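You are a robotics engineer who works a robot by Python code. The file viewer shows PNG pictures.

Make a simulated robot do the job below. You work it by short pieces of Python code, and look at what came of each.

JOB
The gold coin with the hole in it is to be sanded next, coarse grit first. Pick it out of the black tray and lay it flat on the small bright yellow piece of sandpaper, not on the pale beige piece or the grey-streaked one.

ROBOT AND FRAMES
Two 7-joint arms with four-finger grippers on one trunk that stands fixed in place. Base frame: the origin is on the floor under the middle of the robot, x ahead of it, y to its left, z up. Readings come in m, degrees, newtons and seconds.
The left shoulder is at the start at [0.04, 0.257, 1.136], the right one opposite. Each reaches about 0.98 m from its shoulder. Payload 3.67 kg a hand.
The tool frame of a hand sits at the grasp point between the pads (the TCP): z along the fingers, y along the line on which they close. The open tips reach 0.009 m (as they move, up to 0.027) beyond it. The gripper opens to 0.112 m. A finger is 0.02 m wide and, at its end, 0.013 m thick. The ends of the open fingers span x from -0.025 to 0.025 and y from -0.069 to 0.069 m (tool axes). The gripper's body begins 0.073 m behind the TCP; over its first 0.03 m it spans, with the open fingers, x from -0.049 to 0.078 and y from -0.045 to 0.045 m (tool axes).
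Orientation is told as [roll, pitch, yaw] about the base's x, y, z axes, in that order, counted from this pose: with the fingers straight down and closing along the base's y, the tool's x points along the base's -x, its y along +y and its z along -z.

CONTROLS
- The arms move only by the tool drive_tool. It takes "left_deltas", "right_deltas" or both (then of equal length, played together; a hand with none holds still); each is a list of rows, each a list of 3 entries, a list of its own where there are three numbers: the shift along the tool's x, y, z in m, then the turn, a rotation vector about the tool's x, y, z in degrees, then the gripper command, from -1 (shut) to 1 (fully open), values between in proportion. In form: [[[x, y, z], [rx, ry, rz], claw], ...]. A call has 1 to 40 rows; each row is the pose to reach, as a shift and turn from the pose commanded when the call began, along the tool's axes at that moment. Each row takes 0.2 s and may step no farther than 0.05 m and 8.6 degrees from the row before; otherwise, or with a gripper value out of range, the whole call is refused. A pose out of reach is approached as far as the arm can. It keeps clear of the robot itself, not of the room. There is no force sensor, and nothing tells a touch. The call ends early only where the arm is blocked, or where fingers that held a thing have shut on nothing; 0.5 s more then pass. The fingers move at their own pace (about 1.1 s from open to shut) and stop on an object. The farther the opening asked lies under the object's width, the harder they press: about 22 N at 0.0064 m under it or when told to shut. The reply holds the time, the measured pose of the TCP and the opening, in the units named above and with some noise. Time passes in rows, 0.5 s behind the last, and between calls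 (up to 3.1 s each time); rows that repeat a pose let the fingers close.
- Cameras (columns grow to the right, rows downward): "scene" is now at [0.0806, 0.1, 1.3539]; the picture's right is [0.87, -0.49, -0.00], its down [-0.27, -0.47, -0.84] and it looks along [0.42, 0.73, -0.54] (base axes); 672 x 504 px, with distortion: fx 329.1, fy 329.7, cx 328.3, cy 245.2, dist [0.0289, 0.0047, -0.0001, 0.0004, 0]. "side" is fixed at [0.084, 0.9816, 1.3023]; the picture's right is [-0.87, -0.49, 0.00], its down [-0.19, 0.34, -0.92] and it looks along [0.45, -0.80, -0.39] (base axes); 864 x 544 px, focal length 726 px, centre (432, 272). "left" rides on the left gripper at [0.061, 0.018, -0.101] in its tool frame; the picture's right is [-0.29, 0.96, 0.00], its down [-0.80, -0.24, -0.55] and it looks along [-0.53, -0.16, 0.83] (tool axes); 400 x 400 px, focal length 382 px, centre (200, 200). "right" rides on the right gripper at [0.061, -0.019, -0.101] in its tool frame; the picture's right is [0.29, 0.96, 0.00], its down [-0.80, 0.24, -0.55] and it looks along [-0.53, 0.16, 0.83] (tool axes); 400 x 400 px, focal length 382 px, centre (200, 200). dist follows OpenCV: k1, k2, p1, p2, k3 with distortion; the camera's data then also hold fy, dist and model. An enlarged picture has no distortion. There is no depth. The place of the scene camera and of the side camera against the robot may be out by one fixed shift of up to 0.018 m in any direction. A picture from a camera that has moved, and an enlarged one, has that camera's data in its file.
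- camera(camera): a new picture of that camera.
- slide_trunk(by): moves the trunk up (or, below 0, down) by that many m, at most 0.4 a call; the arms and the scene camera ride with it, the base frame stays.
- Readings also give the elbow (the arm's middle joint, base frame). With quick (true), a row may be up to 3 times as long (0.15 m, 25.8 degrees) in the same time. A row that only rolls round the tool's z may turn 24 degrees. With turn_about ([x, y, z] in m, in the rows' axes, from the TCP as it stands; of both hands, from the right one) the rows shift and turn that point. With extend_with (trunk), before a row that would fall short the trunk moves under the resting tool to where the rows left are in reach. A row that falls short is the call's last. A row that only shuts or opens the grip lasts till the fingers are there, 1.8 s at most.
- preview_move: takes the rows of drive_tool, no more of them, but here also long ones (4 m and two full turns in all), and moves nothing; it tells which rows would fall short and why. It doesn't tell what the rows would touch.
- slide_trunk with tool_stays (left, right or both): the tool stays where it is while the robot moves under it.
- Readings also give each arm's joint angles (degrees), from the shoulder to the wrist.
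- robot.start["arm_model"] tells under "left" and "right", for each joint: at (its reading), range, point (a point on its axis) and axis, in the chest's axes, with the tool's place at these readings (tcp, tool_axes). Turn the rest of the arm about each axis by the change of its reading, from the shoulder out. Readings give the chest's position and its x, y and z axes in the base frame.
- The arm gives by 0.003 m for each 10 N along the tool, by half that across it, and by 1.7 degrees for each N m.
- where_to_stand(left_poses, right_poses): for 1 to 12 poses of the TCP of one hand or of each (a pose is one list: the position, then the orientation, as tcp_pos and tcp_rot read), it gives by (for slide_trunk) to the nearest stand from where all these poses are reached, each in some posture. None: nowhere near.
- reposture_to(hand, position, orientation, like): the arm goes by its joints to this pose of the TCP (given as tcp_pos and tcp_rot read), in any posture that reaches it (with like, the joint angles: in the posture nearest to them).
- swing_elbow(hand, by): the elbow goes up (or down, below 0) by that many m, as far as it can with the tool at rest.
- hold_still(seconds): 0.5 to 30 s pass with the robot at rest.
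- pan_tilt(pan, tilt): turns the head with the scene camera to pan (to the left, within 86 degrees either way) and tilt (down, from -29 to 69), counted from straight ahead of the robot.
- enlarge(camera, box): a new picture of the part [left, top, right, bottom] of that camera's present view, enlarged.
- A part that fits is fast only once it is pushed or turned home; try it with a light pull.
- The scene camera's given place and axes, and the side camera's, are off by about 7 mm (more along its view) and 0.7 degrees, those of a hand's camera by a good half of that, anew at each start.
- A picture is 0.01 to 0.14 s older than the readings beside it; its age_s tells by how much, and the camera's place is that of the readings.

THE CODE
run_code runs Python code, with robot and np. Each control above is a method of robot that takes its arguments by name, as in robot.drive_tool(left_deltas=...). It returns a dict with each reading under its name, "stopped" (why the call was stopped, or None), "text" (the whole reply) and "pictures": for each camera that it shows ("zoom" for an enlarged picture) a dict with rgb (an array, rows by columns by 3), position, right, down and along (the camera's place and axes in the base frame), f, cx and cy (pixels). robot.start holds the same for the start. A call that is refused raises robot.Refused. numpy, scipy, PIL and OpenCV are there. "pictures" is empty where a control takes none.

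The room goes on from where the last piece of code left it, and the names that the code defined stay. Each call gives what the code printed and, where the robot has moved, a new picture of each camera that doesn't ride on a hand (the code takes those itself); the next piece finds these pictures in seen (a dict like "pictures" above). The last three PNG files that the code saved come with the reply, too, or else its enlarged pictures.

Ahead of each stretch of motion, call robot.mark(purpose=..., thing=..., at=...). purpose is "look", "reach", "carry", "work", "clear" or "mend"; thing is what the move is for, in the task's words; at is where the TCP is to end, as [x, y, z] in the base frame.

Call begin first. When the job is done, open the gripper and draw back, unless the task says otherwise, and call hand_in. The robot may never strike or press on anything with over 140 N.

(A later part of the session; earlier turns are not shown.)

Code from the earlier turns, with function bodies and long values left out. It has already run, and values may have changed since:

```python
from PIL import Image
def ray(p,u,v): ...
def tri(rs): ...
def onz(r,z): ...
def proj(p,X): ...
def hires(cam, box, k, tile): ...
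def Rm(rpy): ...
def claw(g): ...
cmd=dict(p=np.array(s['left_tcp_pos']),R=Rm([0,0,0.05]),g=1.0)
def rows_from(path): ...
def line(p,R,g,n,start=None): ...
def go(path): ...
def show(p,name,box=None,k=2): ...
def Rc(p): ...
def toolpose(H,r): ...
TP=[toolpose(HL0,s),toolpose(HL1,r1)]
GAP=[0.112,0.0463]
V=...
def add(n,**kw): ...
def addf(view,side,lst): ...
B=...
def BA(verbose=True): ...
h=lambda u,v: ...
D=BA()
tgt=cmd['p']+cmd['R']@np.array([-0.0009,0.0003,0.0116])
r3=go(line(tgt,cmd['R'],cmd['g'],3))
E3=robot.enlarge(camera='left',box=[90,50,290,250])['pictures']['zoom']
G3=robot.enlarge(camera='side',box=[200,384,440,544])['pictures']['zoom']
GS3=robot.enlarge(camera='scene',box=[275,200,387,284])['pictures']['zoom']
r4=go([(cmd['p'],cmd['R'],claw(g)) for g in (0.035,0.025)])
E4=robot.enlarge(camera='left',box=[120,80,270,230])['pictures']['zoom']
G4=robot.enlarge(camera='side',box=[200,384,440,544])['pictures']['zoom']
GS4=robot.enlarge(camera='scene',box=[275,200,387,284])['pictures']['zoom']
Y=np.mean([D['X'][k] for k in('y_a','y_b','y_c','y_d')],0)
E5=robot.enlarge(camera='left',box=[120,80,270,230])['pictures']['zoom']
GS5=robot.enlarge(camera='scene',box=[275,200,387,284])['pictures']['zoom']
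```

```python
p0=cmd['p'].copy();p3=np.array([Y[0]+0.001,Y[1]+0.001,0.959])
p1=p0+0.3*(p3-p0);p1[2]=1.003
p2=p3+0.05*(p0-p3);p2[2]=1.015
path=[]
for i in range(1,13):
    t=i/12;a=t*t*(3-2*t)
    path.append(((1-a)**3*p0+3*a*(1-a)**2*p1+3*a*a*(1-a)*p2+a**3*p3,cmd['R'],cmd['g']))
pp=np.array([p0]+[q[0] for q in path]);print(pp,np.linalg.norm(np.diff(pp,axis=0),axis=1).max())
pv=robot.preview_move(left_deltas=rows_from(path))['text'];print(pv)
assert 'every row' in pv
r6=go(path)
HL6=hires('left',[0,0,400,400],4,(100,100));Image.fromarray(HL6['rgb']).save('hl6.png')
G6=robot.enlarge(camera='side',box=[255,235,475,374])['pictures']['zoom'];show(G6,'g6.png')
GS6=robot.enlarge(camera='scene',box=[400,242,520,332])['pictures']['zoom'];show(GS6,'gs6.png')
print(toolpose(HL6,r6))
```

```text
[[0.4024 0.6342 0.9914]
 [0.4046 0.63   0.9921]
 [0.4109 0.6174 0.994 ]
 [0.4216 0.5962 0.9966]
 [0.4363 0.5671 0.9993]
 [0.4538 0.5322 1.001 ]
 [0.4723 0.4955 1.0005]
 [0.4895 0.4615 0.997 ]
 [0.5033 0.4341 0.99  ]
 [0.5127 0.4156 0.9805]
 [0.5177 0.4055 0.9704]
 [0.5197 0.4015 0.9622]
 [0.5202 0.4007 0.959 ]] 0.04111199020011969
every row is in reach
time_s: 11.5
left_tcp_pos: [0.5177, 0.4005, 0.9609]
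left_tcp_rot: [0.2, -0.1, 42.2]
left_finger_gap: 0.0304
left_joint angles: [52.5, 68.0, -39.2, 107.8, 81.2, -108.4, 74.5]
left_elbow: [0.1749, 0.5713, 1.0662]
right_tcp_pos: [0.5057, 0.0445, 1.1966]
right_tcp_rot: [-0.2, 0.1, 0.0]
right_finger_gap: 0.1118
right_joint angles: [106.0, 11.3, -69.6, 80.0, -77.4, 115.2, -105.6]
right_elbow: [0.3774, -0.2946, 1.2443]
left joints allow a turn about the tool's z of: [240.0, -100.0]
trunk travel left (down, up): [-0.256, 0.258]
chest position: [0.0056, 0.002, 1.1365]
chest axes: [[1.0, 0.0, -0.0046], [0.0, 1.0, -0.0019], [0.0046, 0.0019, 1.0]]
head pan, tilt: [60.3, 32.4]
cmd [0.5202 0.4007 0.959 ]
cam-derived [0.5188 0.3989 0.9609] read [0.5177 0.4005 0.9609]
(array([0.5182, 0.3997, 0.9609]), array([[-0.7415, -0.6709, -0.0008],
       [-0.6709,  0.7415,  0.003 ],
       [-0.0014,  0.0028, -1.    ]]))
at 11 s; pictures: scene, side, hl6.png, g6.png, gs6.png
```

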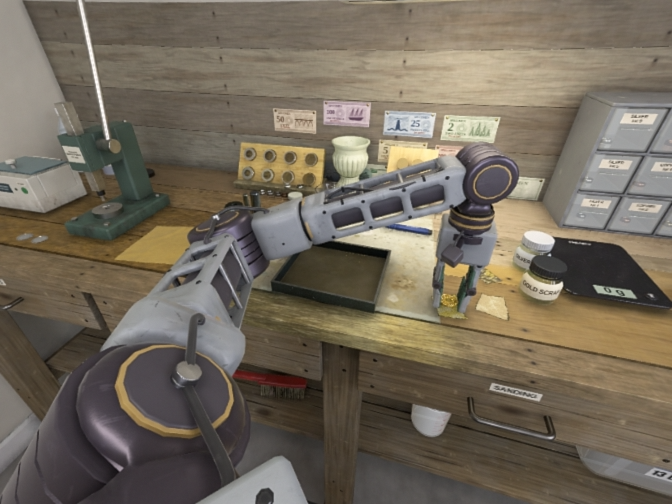

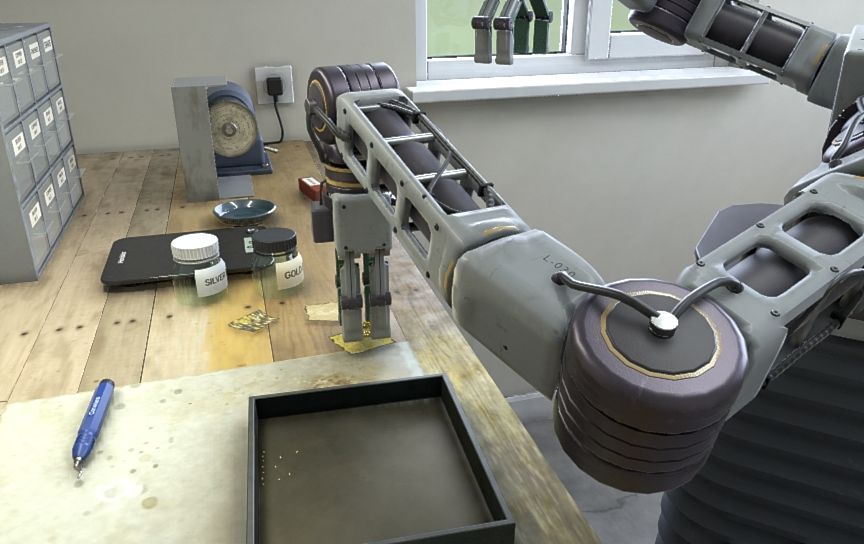

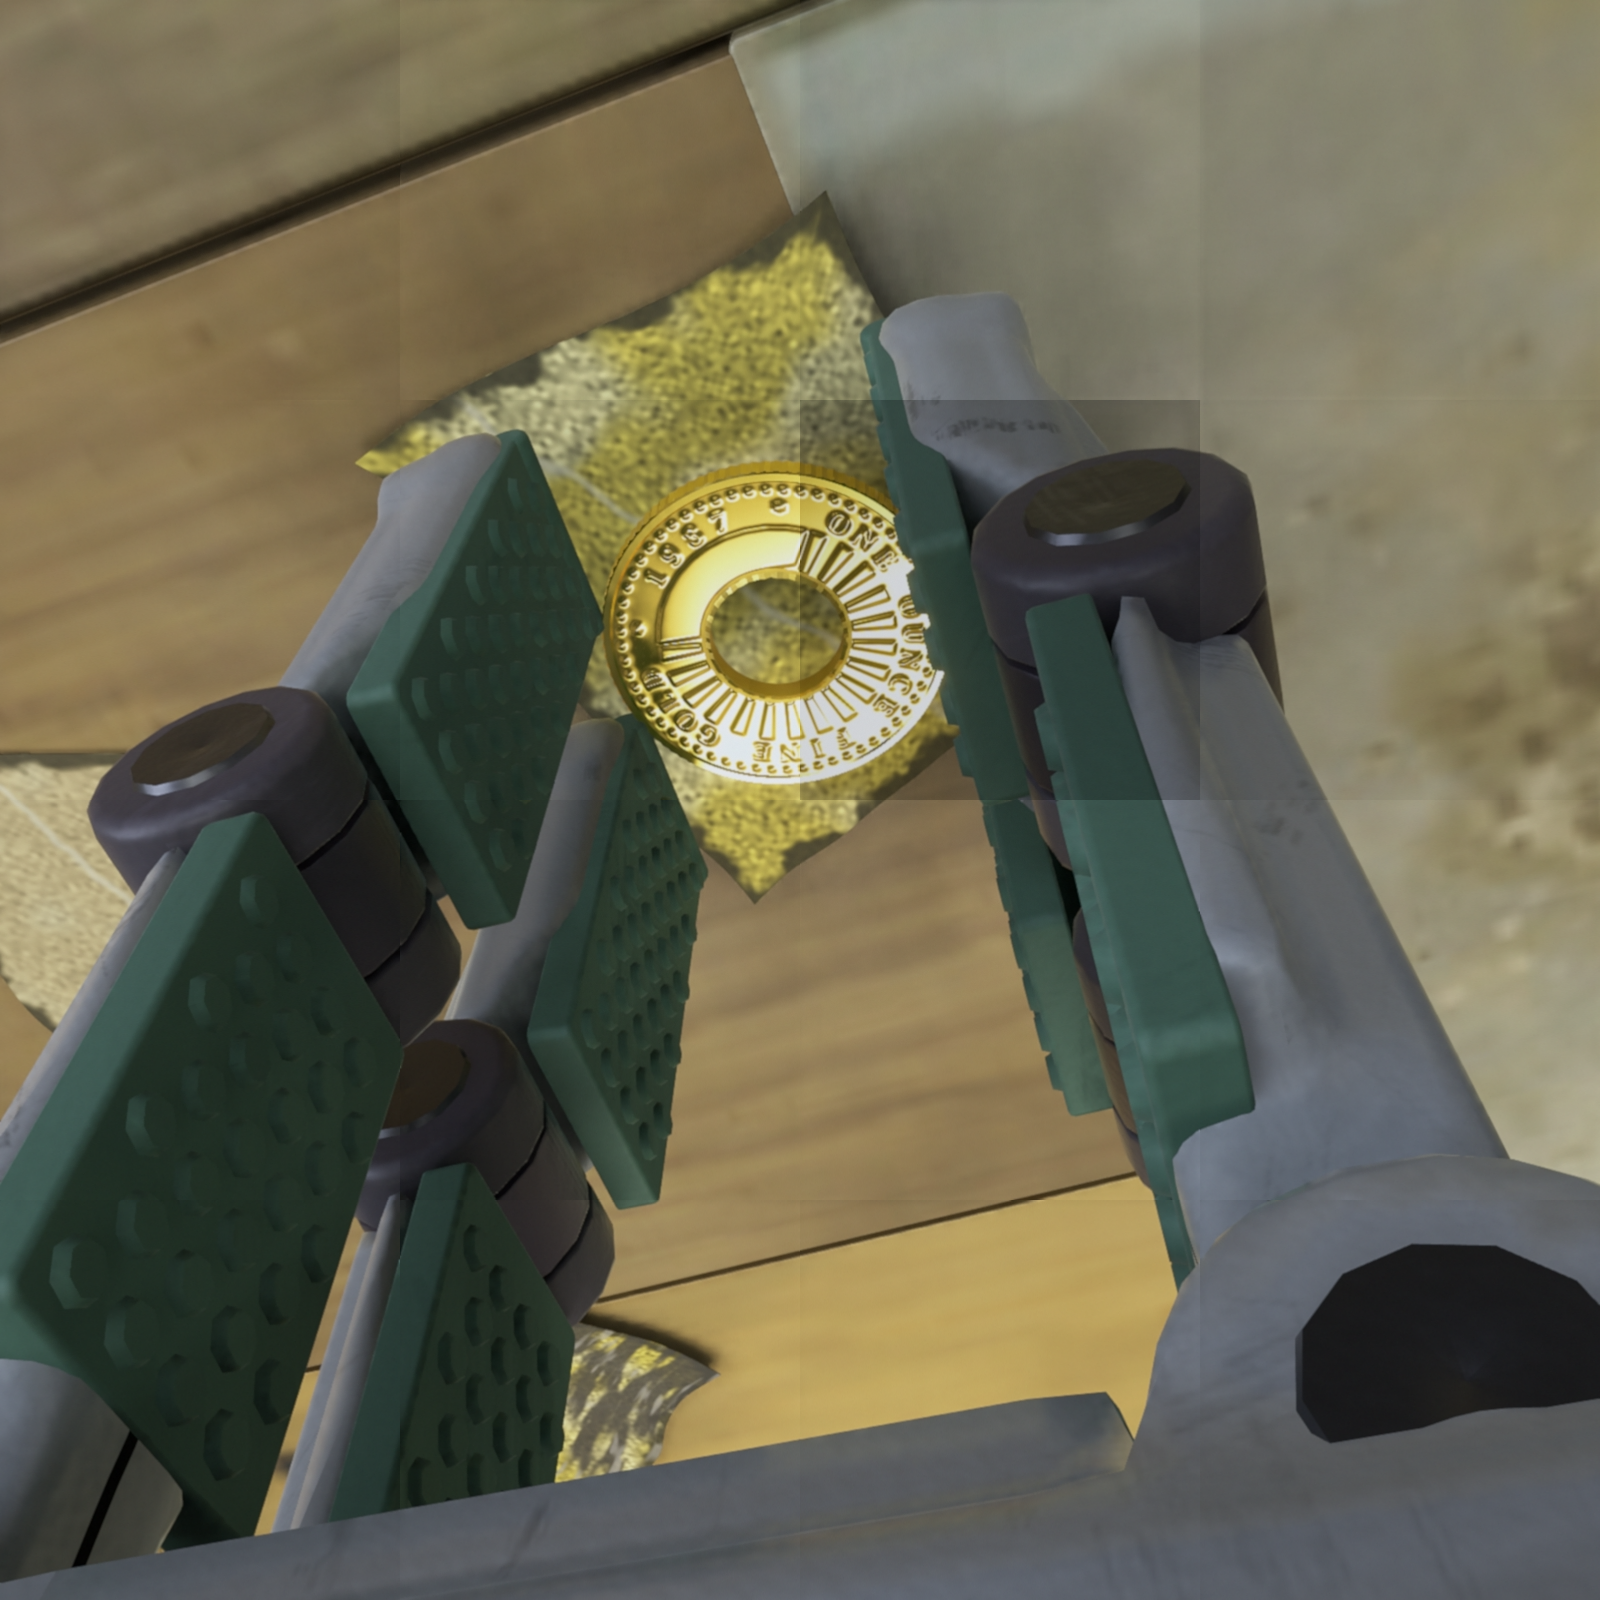

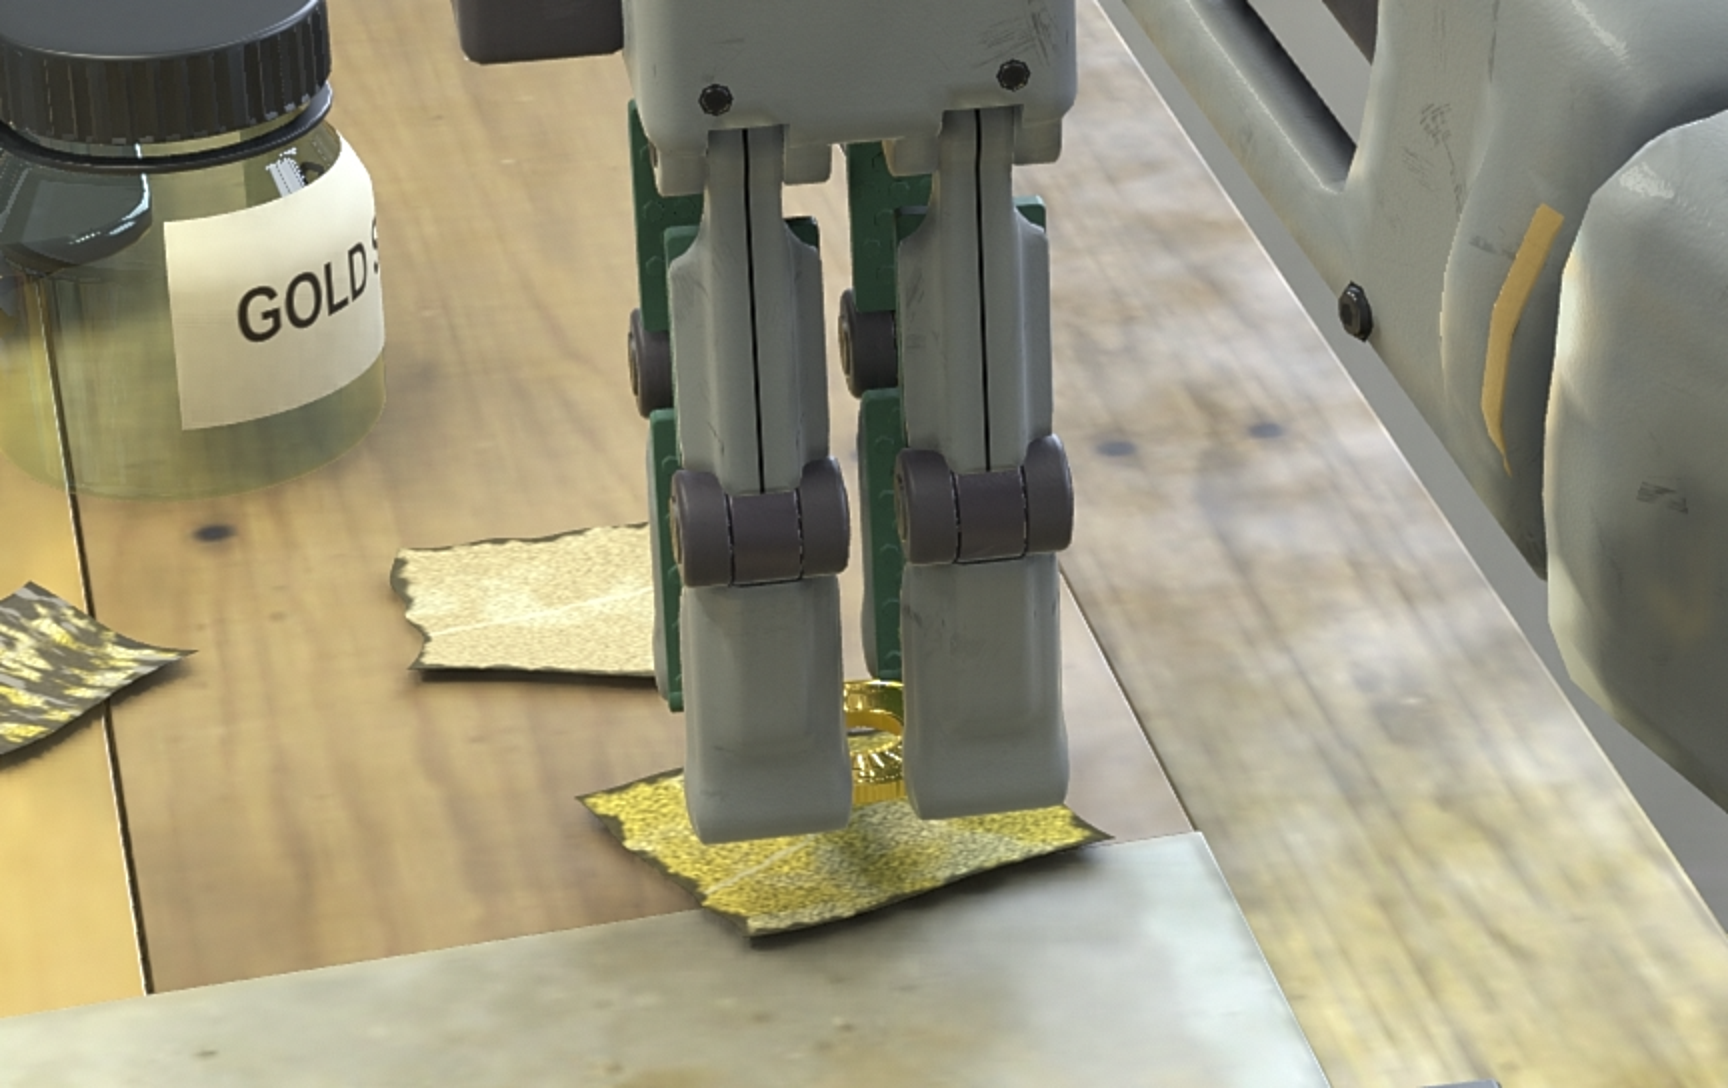

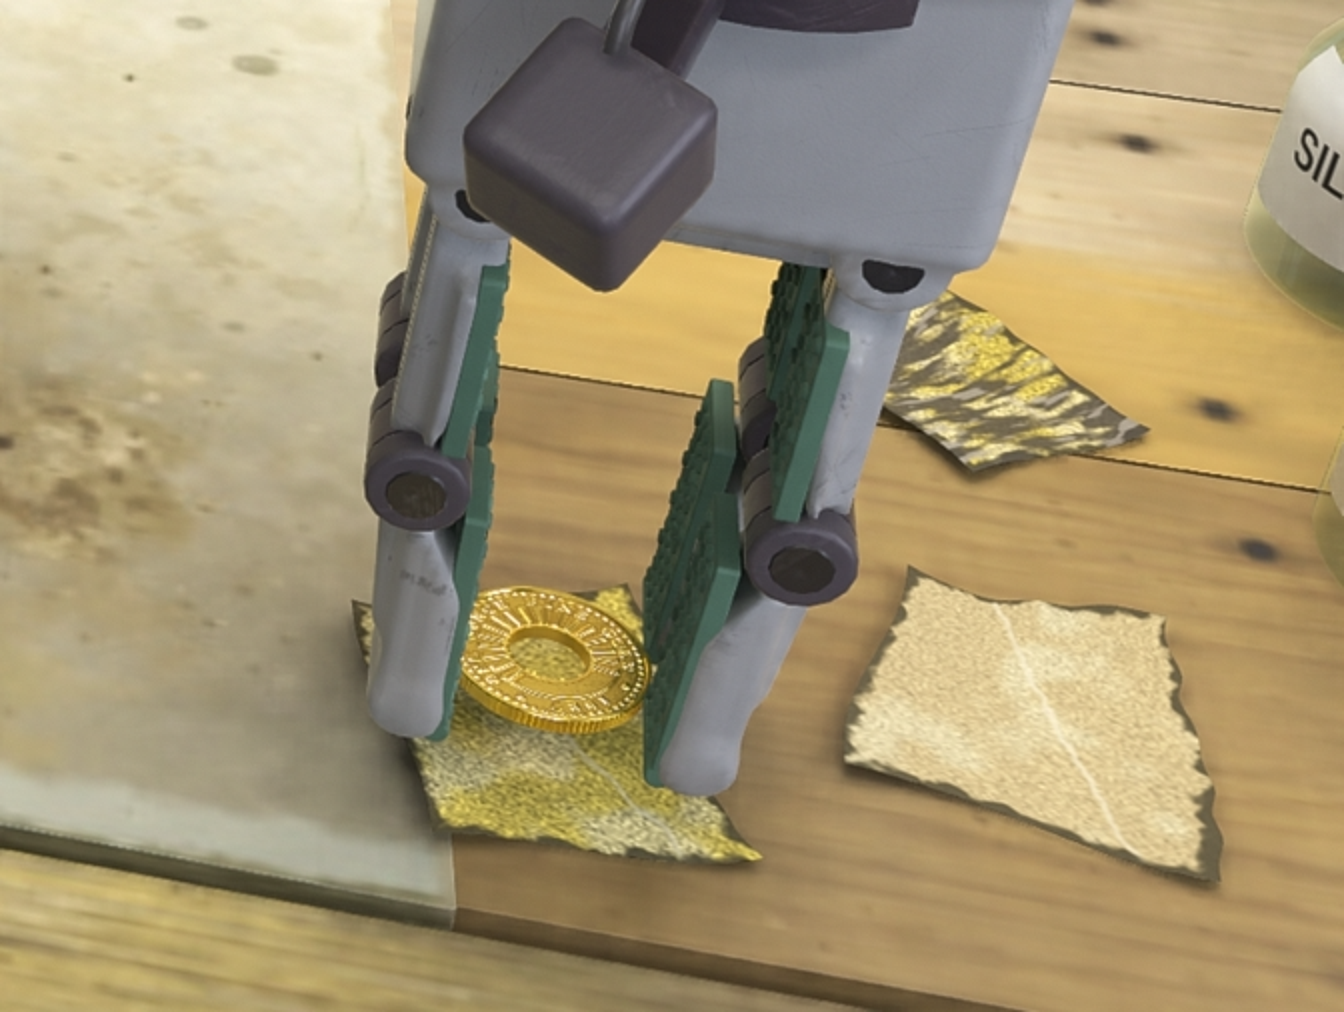

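```python
TP.append(toolpose(HL6,r6));GAP.append(0.0304)
V.update(HL6=(HL6,'h',3),G6=(G6,'s',3),GS6=(GS6,'c',3))
add('y_d',HL6=(826,190),G6=h(1115,837),GS6=h(437,831));add('y_c',HL6=(355,463),GS6=h(763,858));add('y_b',HL6=(755,904),G6=h(574,798),GS6=h(627,583))
add('y_a',G6=h(749,938),GS6=h(351,599));add('matc',HL6=(729,45))
add('k1',G6=h(214,533),GS6=h(1257,549));add('k2',GS6=h(1215,409));add('k3',GS6=h(1136,143));add('m4',GS6=h(130,77));add('m5',GS6=h(255,65))
addf('HL6',-1,[(522,432),(604,627),(640,715),(709,873)]);addf('HL6',1,[(860,328),None,None,None])
addf('GS6',1,[h(447,742),None,None,None]);addf('GS6',-1,[h(645,783),None,None,None])
B['s1']['G6']=h(715,99);B['s2']['G6']=h(1013,74);B['p2']['GS6']=h(892,273)
D=BA()
Y=np.mean([D['X'][k] for k in('y_a','y_b','y_c','y_d')],0);tp,tR=D['T'][-1]
print(Y,tR.T@(Y-tp),'table below tcp',tp[2]-D['X']['matc'][2])
```

```text
cam-derived [0.5188 0.3989 0.9609] read [0.5177 0.4005 0.9609]
cost 25.35593240343405 442
h [ 0.0018  0.0032 -0.0006] [ 0.2025 -0.1355  0.0141]
s [0.0179 0.0001 0.004 ] [ 0.2022 -0.1641  0.1958]
c [0.0134 0.0125 0.0003] [-0.1632  0.0086 -0.2763]
t [[ 0.0001  0.0001  0.0004]
 [-0.0004  0.0002 -0.0004]
 [ 0.0003 -0.0006  0.0001]
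 [-0.0001  0.0002 -0.0001]] [[-0.0135 -0.0365  0.0095]
 [ 0.0166 -0.036   0.0389]
 [-0.0234  0.0285 -0.0044]
 [-0.0033  0.0267 -0.0384]] {0.0304: np.float64(0.026653758724095943), 0.0463: np.float64(0.02575454885217881), 0.112: np.float64(0.008726956907326307)} 0.024980586978514328 0.004975200452038954 0.00026388856575464543
g1 [0.4396 0.6228 0.924 ]
g2 [0.4427 0.6321 0.924 ]
g3 [0.45   0.6426 0.9238]
g4 [0.4554 0.6375 0.9239]
g5 [0.4596 0.6315 0.9239]
g6 [0.4559 0.6212 0.9239]
g7 [0.453 0.597 0.924]
g8 [0.4606 0.6093 0.9239]
g12 [0.4778 0.6106 0.9239]
coin [0.3993 0.6368 0.9265]
m1 [0.5486 0.665  0.9195]
m2 [0.5596 0.6788 0.9194]
m3 [0.5166 0.6989 0.9195]
m4 [0.5943 0.5835 0.9195]
m5 [0.6209 0.5741 0.9194]
m6 [0.5955 0.6296 0.9194]
pen [0.582  0.7121 0.9271]
k1 [0.6639 0.3675 0.9194]
k2 [0.6931 0.3967 0.9195]
k3 [0.7574 0.4609 0.9194]
k4 [0.8431 0.5468 0.9194]
y_a [0.5122 0.4363 0.9223]
y_b [0.5571 0.4151 0.9222]
y_c [0.5251 0.3582 0.9215]
y_d [0.4831 0.3883 0.9226]
matc [0.4765 0.3762 0.9193]
t_fr [0.5239 0.5753 0.9446]
t_nr [0.3878 0.4522 0.9444]
t_fl [0.3849 0.7298 0.9445]
{'s1': array([-0.019 ,  0.0411, -0.0873]), 's2': array([ 0.0189,  0.041 , -0.0872]), 's3': array([ 0.0198, -0.0406, -0.0875]), 'p1': array([ 0.0268,  0.0274, -0.0777]), 'p2': array([ 0.026 , -0.0276, -0.0775])}
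[(('y_d', 'Z3'), array([-1.9,  0.3]))]
tool [0.5181 0.3999 0.9608] coin in tool [-0.0706  0.2554  0.0352]
[0.5194 0.3995 0.9221] [-0.0006 -0.0012  0.0387] table below tcp 0.041492984184446025
at 11 s; pictures: none, as the robot has not moved
```

```python
r7=go(line(cmd['p']+[0.0011,-0.0004,-0.0132],cmd['R'],cmd['g'],4))
E7=robot.enlarge(camera='left',box=[70,30,290,250])['pictures']['zoom'];show(E7,'e7.png',k=3)
G7=robot.enlarge(camera='side',box=[255,235,475,374])['pictures']['zoom'];show(G7,'g7.png')
GS7=robot.enlarge(camera='scene',box=[400,242,520,332])['pictures']['zoom'];show(GS7,'gs7.png')
print(toolpose(E7,r7))
```

```text
time_s: 12.5
left_tcp_pos: [0.5203, 0.3997, 0.949]
left_tcp_rot: [0.2, 0.0, 42.2]
left_finger_gap: 0.0304
left_joint angles: [51.3, 68.0, -39.6, 107.7, 80.5, -107.0, 74.2]
left_elbow: [0.1746, 0.5758, 1.0632]
right_tcp_pos: [0.5056, 0.0445, 1.1966]
right_tcp_rot: [-0.2, 0.1, 0.0]
right_finger_gap: 0.1118
right_joint angles: [106.0, 11.3, -69.6, 80.0, -77.4, 115.2, -105.6]
right_elbow: [0.3774, -0.2946, 1.2443]
left joints allow a turn about the tool's z of: [240.0, -100.0]
trunk travel left (down, up): [-0.256, 0.258]
chest position: [0.0055, 0.002, 1.1365]
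chest axes: [[1.0, 0.0, -0.0045], [0.0, 1.0, -0.002], [0.0045, 0.002, 1.0]]
head pan, tilt: [60.3, 32.4]
cmd [0.5213 0.4003 0.9458]
cam-derived [0.5187 0.3997 0.9479] read [0.5203 0.3997 0.949 ]
(array([0.5195, 0.3997, 0.9485]), array([[-0.7411, -0.6714, -0.0008],
       [-0.6714,  0.7411,  0.0028],
       [-0.0013,  0.0026, -1.    ]]))
at 13 s; pictures: scene, side, e7.png, g7.png, gs7.png
```

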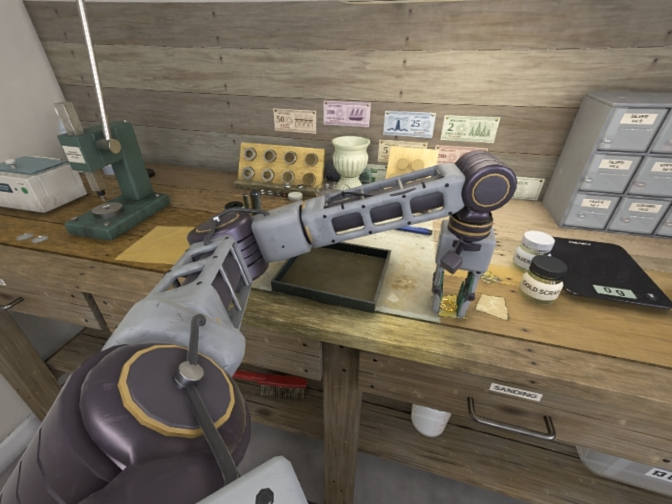

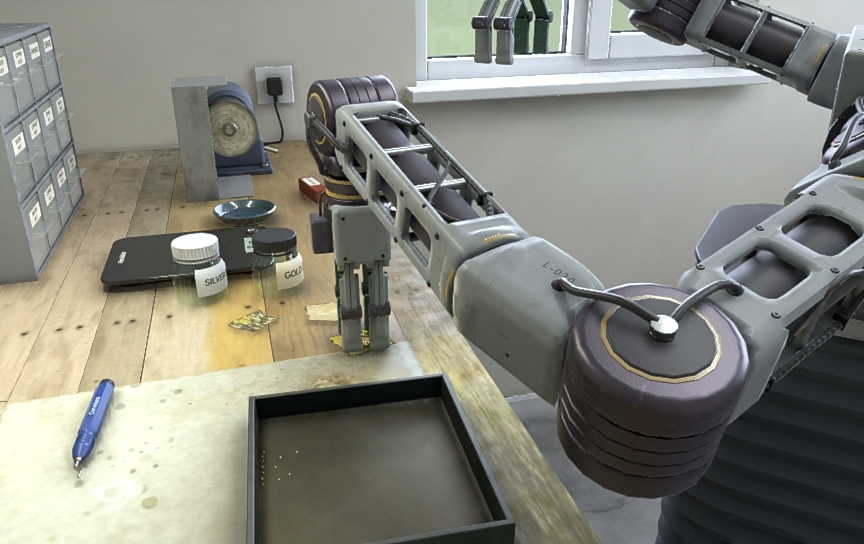

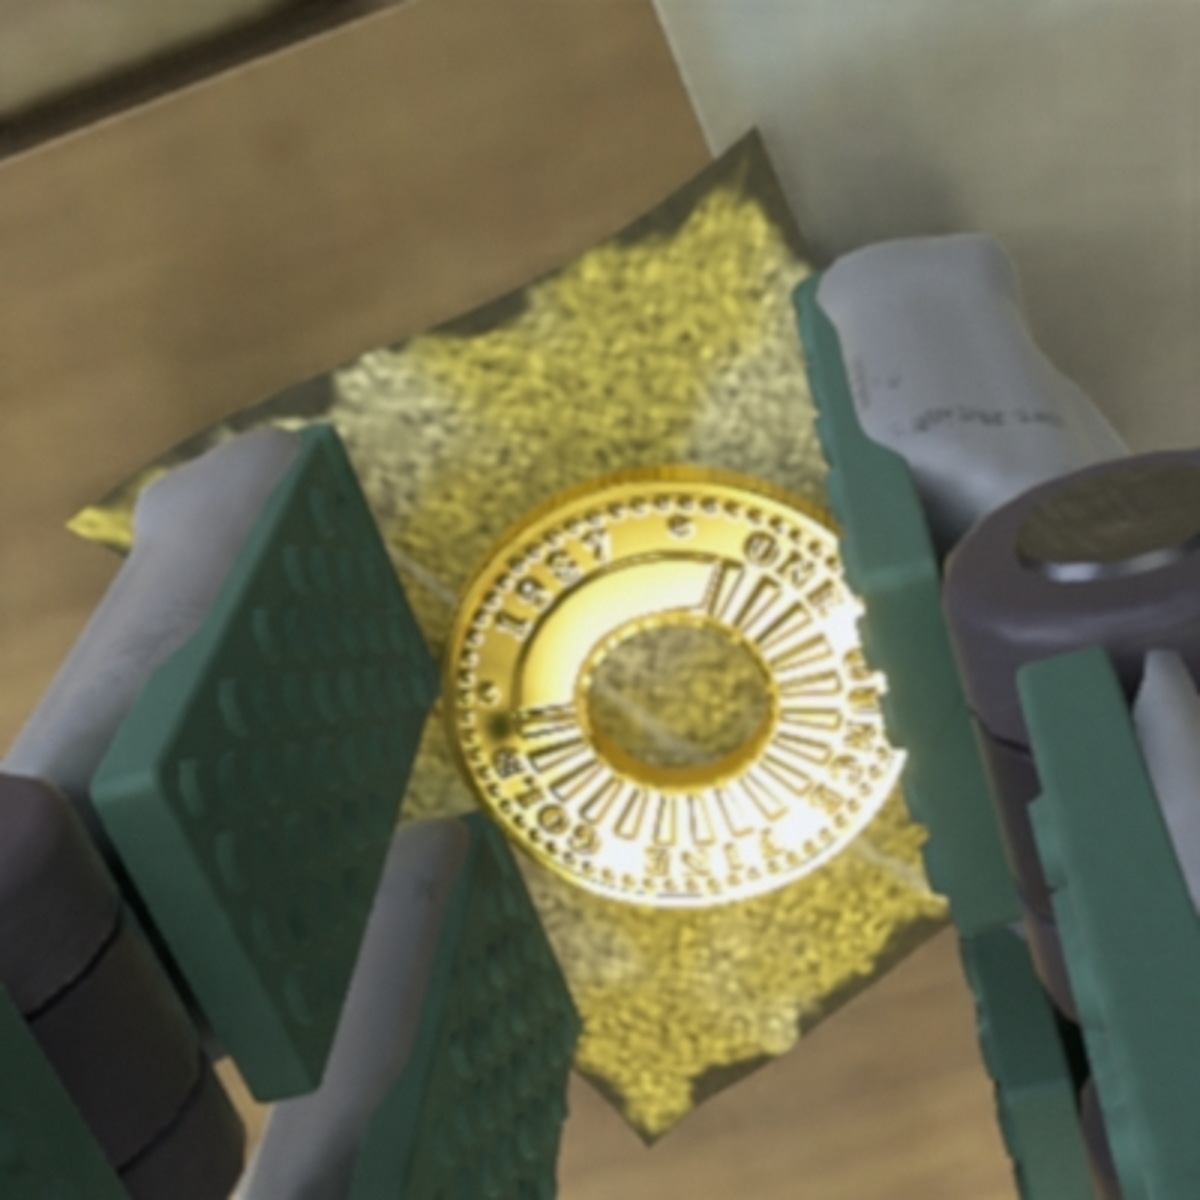

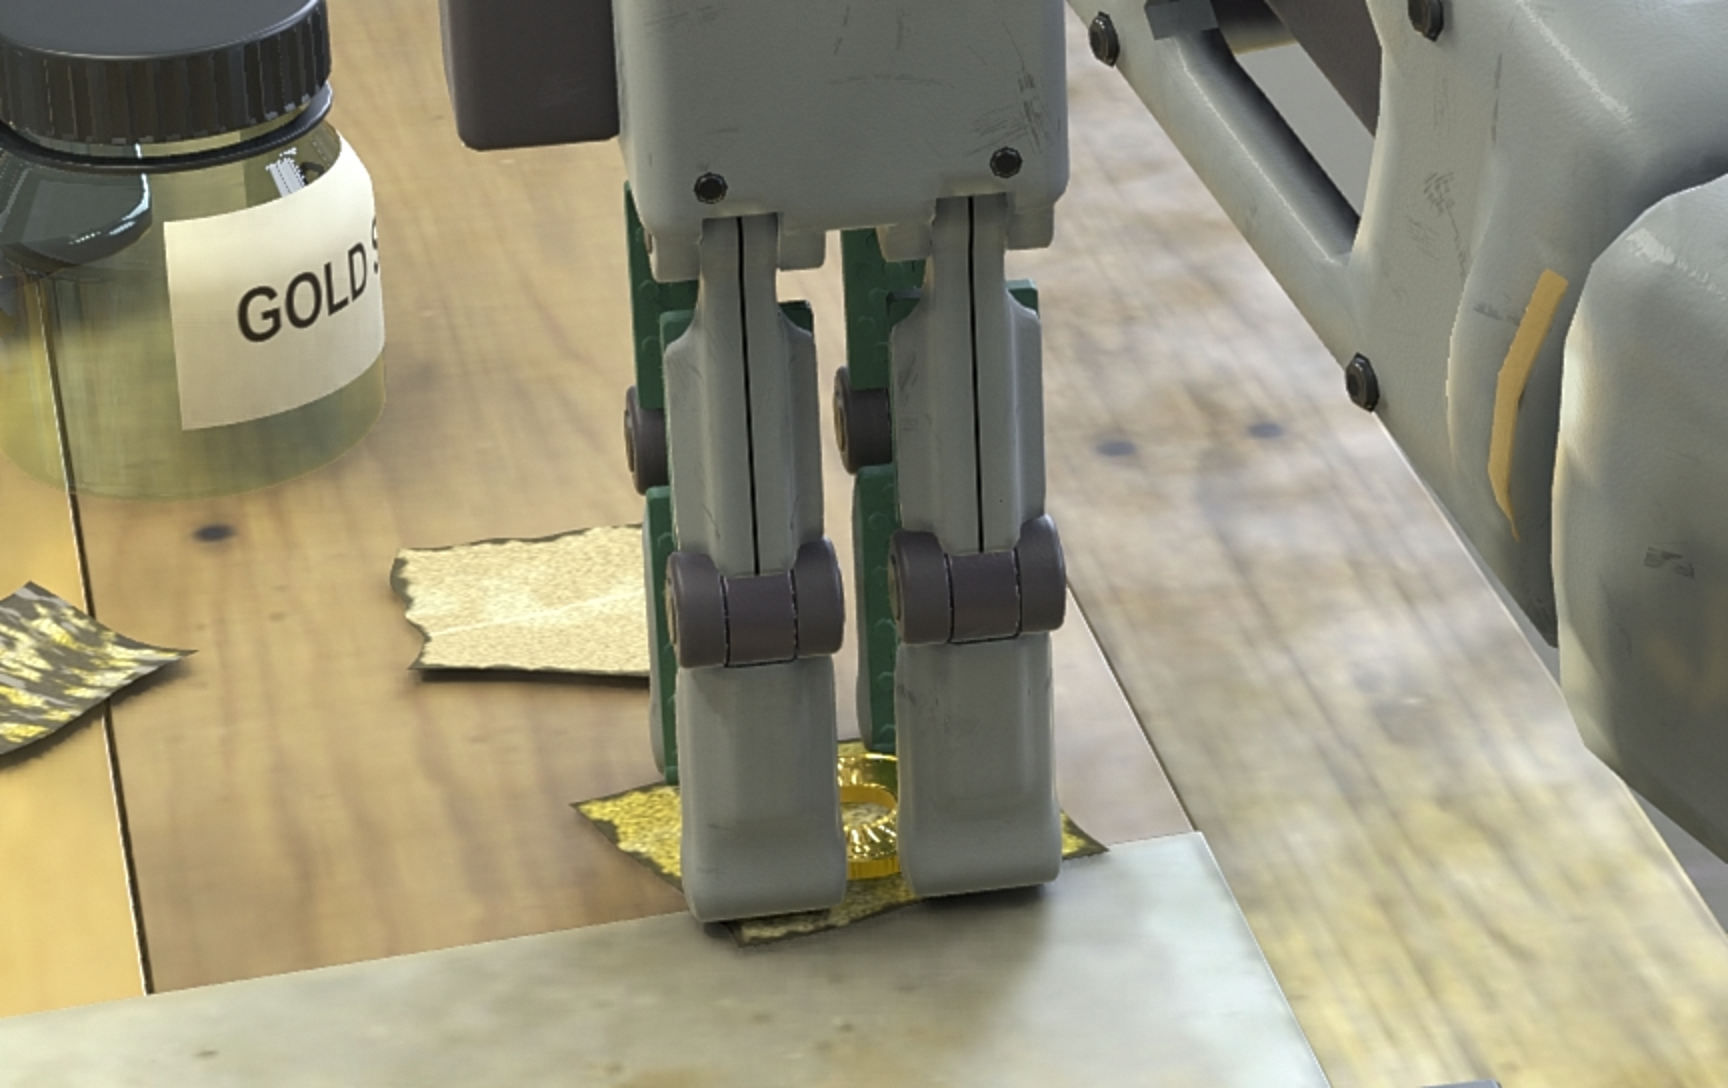

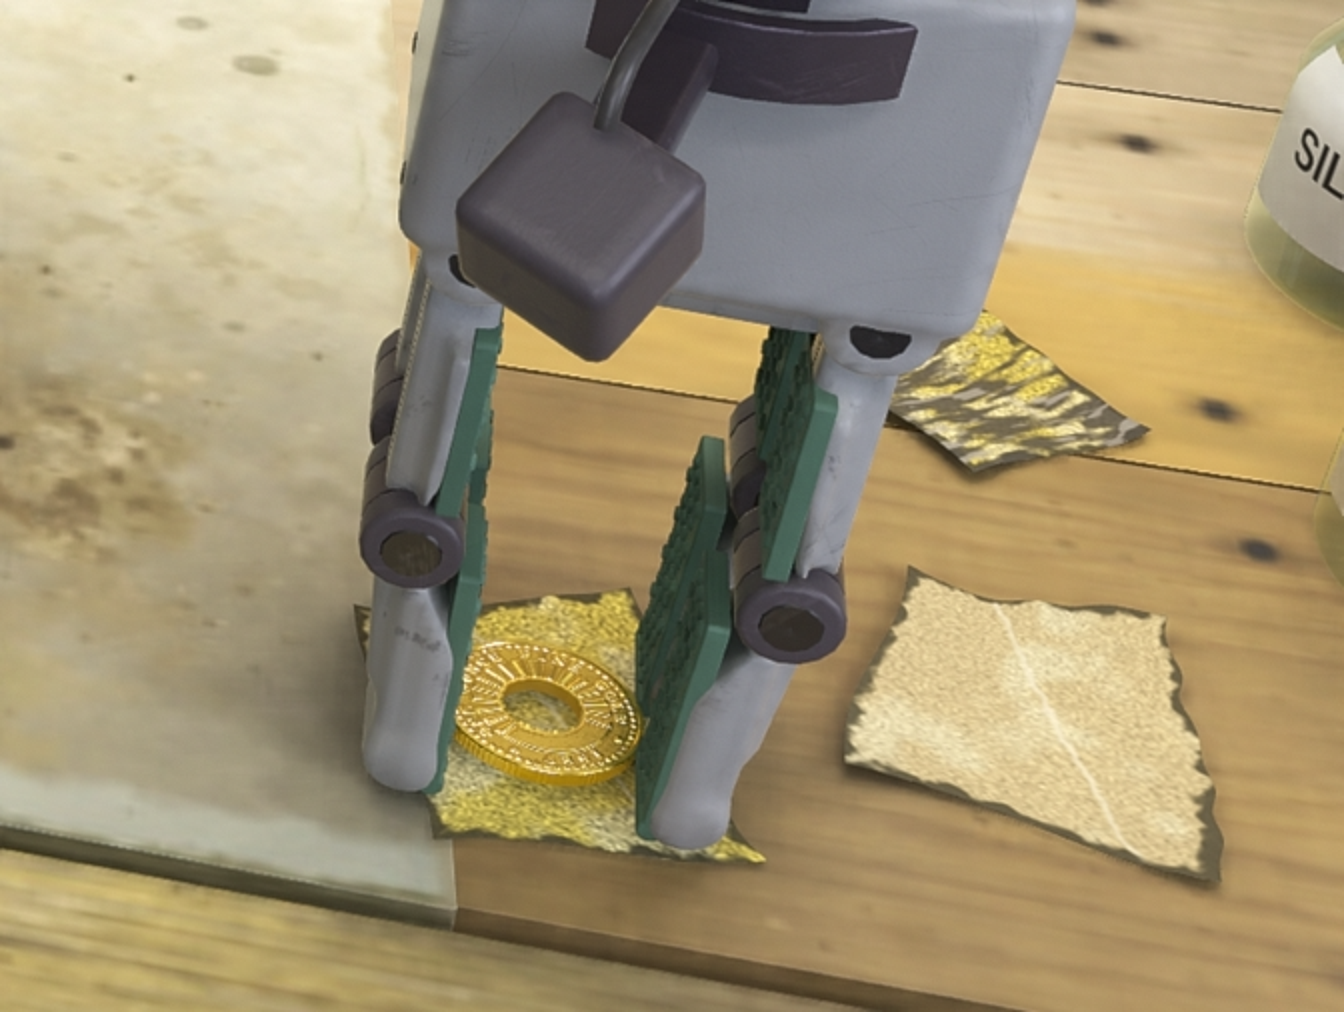

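```python
robot.mark(purpose='clear',thing='gold coin with the hole',at=[0.5195,0.3997,0.949])
p=cmd['p'].copy()
r8=go([(p+[0,0,0.001],cmd['R'],claw(0.025)),(p+[0,0,0.0012],cmd['R'],claw(0.032)),(p+[0,0,0.0016],cmd['R'],claw(0.040))])
E8=robot.enlarge(camera='left',box=[70,30,290,250])['pictures']['zoom'];show(E8,'e8.png',k=3)
GS8=robot.enlarge(camera='scene',box=[400,242,520,332])['pictures']['zoom'];show(GS8,'gs8.png')
up=line(cmd['p']+[0,0,0.03],cmd['R'],claw(0.05),3)+[(cmd['p']+[-0.03,0.05,0.13],cmd['R'],1.0)]
print(robot.preview_move(left_deltas=rows_from(up))['text'])
```

```text
time_s: 13.3
left_tcp_pos: [0.5199, 0.4005, 0.95]
left_tcp_rot: [0.2, 0.1, 42.2]
left_finger_gap: 0.0398
left_joint angles: [51.5, 67.8, -39.5, 107.6, 80.6, -107.2, 74.2]
left_elbow: [0.1748, 0.5742, 1.0622]
right_tcp_pos: [0.5058, 0.0444, 1.1965]
right_tcp_rot: [-0.2, 0.1, 0.0]
right_finger_gap: 0.1118
right_joint angles: [106.0, 11.3, -69.6, 80.0, -77.4, 115.2, -105.6]
right_elbow: [0.3774, -0.2946, 1.2443]
left joints allow a turn about the tool's z of: [240.0, -100.0]
trunk travel left (down, up): [-0.256, 0.258]
chest position: [0.0056, 0.002, 1.1365]
chest axes: [[1.0, 0.0, -0.0046], [0.0, 1.0, -0.0019], [0.0046, 0.0019, 1.0]]
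head pan, tilt: [60.3, 32.4]
cmd [0.5213 0.4003 0.9474]
every row is in reach
at 13 s; pictures: scene, side, e8.png, gs8.png
```

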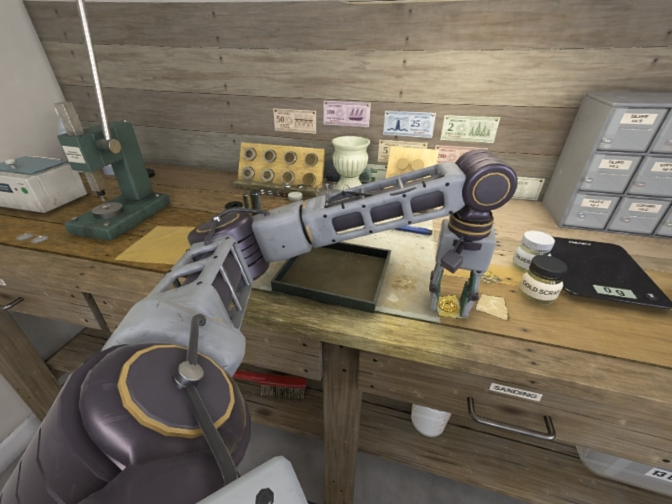

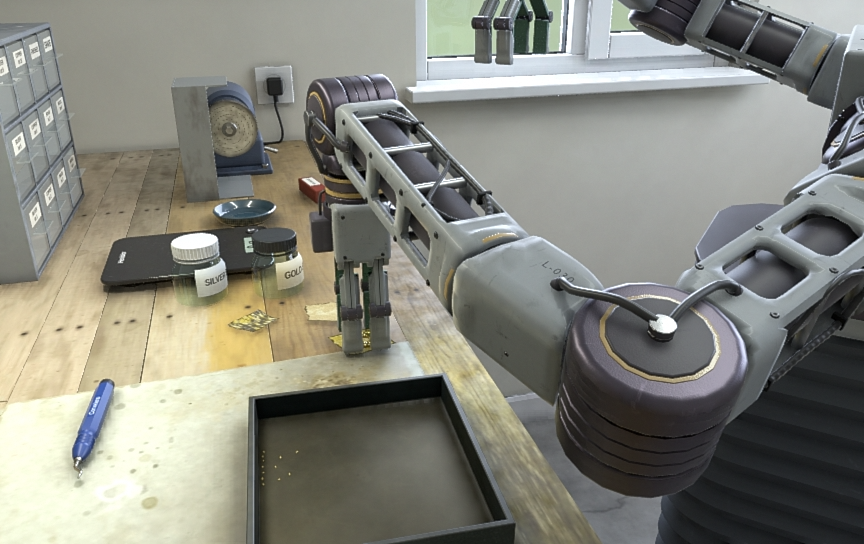

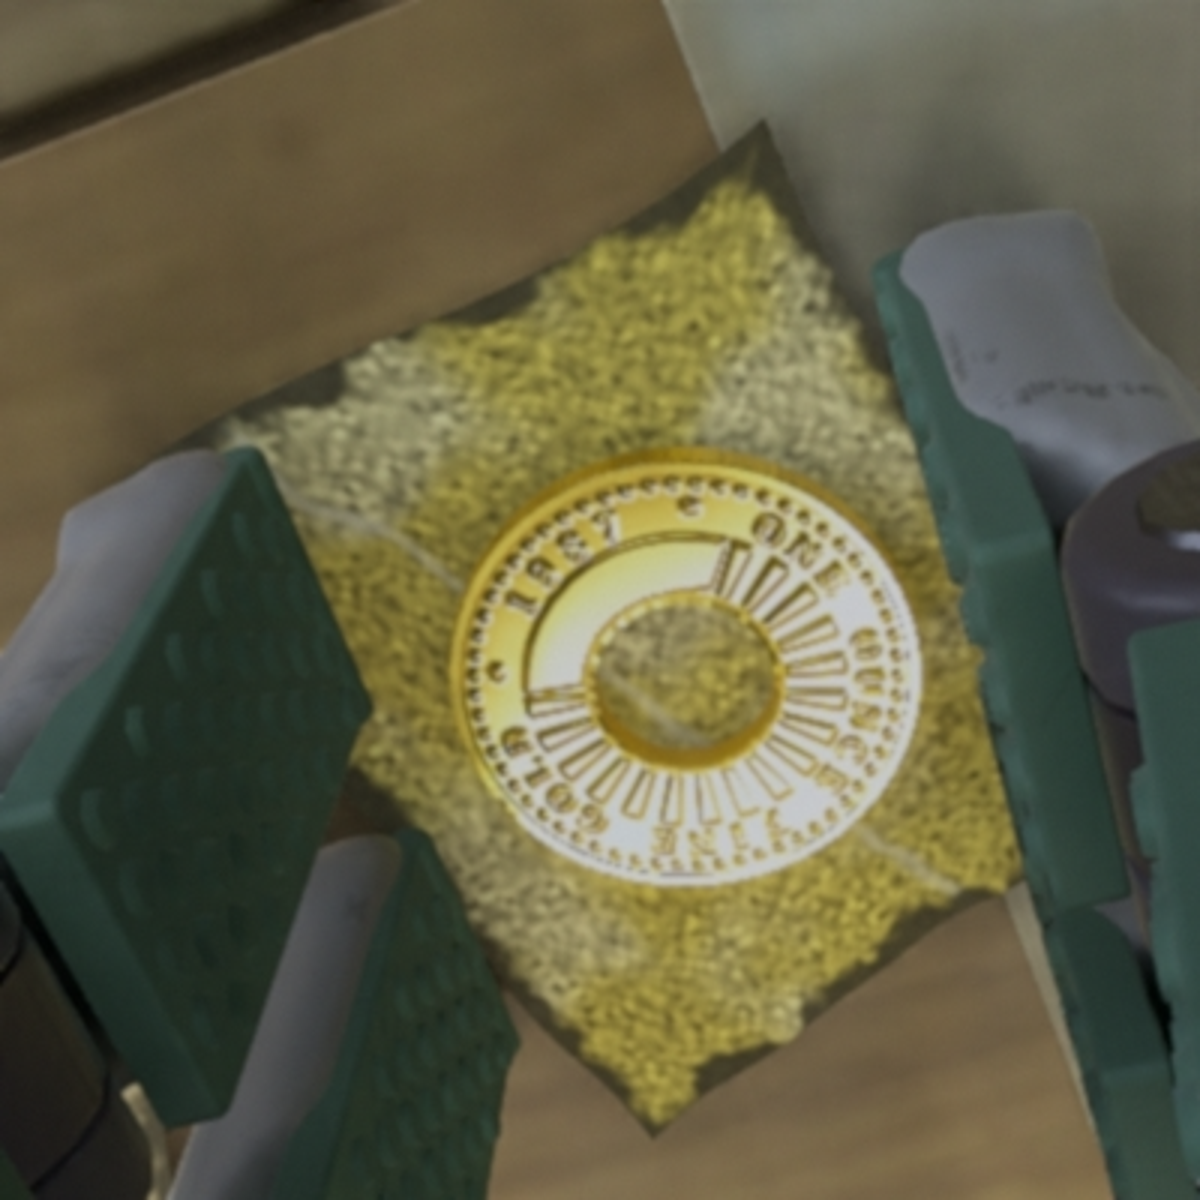

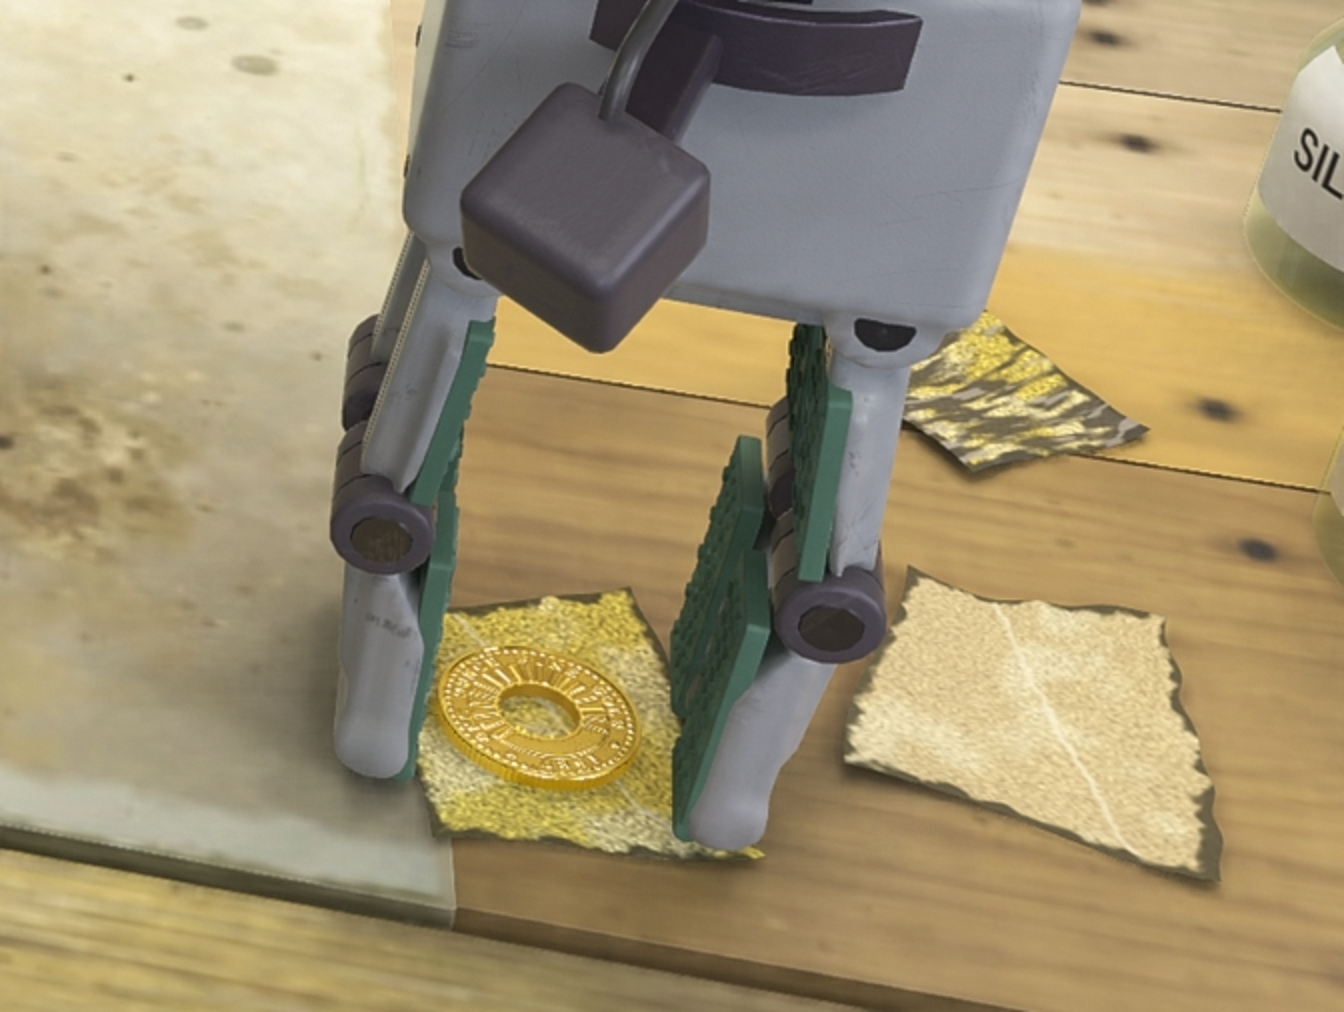

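```python
p0=cmd['p'].copy();p3=np.array([0.48,0.48,1.085]);p1=p0+[0,0,0.06];p2=p0+[-0.015,0.03,0.11]
path=[]
for i,g in zip(range(1,9),(0.04,0.04,0.055,0.075,0.095,0.112,0.112,0.112)):
    t=i/8;a=t*t*(3-2*t)
    path.append(((1-a)**3*p0+3*a*(1-a)**2*p1+3*a*a*(1-a)*p2+a**3*p3,cmd['R'],claw(g)))
pv=robot.preview_move(left_deltas=rows_from(path))['text'];print(pv);assert 'every row' in pv
robot.mark(purpose='clear',thing='gold coin with the hole',at=p3.tolist())
r9=go(path)
show(robot.enlarge(camera='side',box=[290,285,420,367])['pictures']['zoom'],'g9.png',k=1)
show(robot.enlarge(camera='scene',box=[400,242,520,332])['pictures']['zoom'],'gs9.png',k=1.5)
```

```text
every row is in reach
time_s: 15.9
left_tcp_pos: [0.4782, 0.4788, 1.0859]
left_tcp_rot: [-0.1, 0.1, 42.0]
left_finger_gap: 0.1121
left_joint angles: [79.3, 79.3, -53.8, 103.6, 94.2, -115.3, 66.7]
left_elbow: [0.1332, 0.5978, 1.1399]
right_tcp_pos: [0.5057, 0.0445, 1.1966]
right_tcp_rot: [-0.2, 0.1, 0.0]
right_finger_gap: 0.1118
right_joint angles: [106.3, 11.4, -70.0, 80.0, -77.1, 114.9, -105.7]
right_elbow: [0.3739, -0.2952, 1.2442]
left joints allow a turn about the tool's z of: [230.0, -100.0]
trunk travel left (down, up): [-0.256, 0.258]
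chest position: [0.0053, 0.0023, 1.1367]
chest axes: [[1.0, 0.0, -0.0043], [-0.0001, 1.0, -0.0022], [0.0043, 0.0022, 1.0]]
head pan, tilt: [60.3, 32.4]
cmd [0.48  0.48  1.085]
at 16 s; pictures: scene, side, g9.png, gs9.png
```

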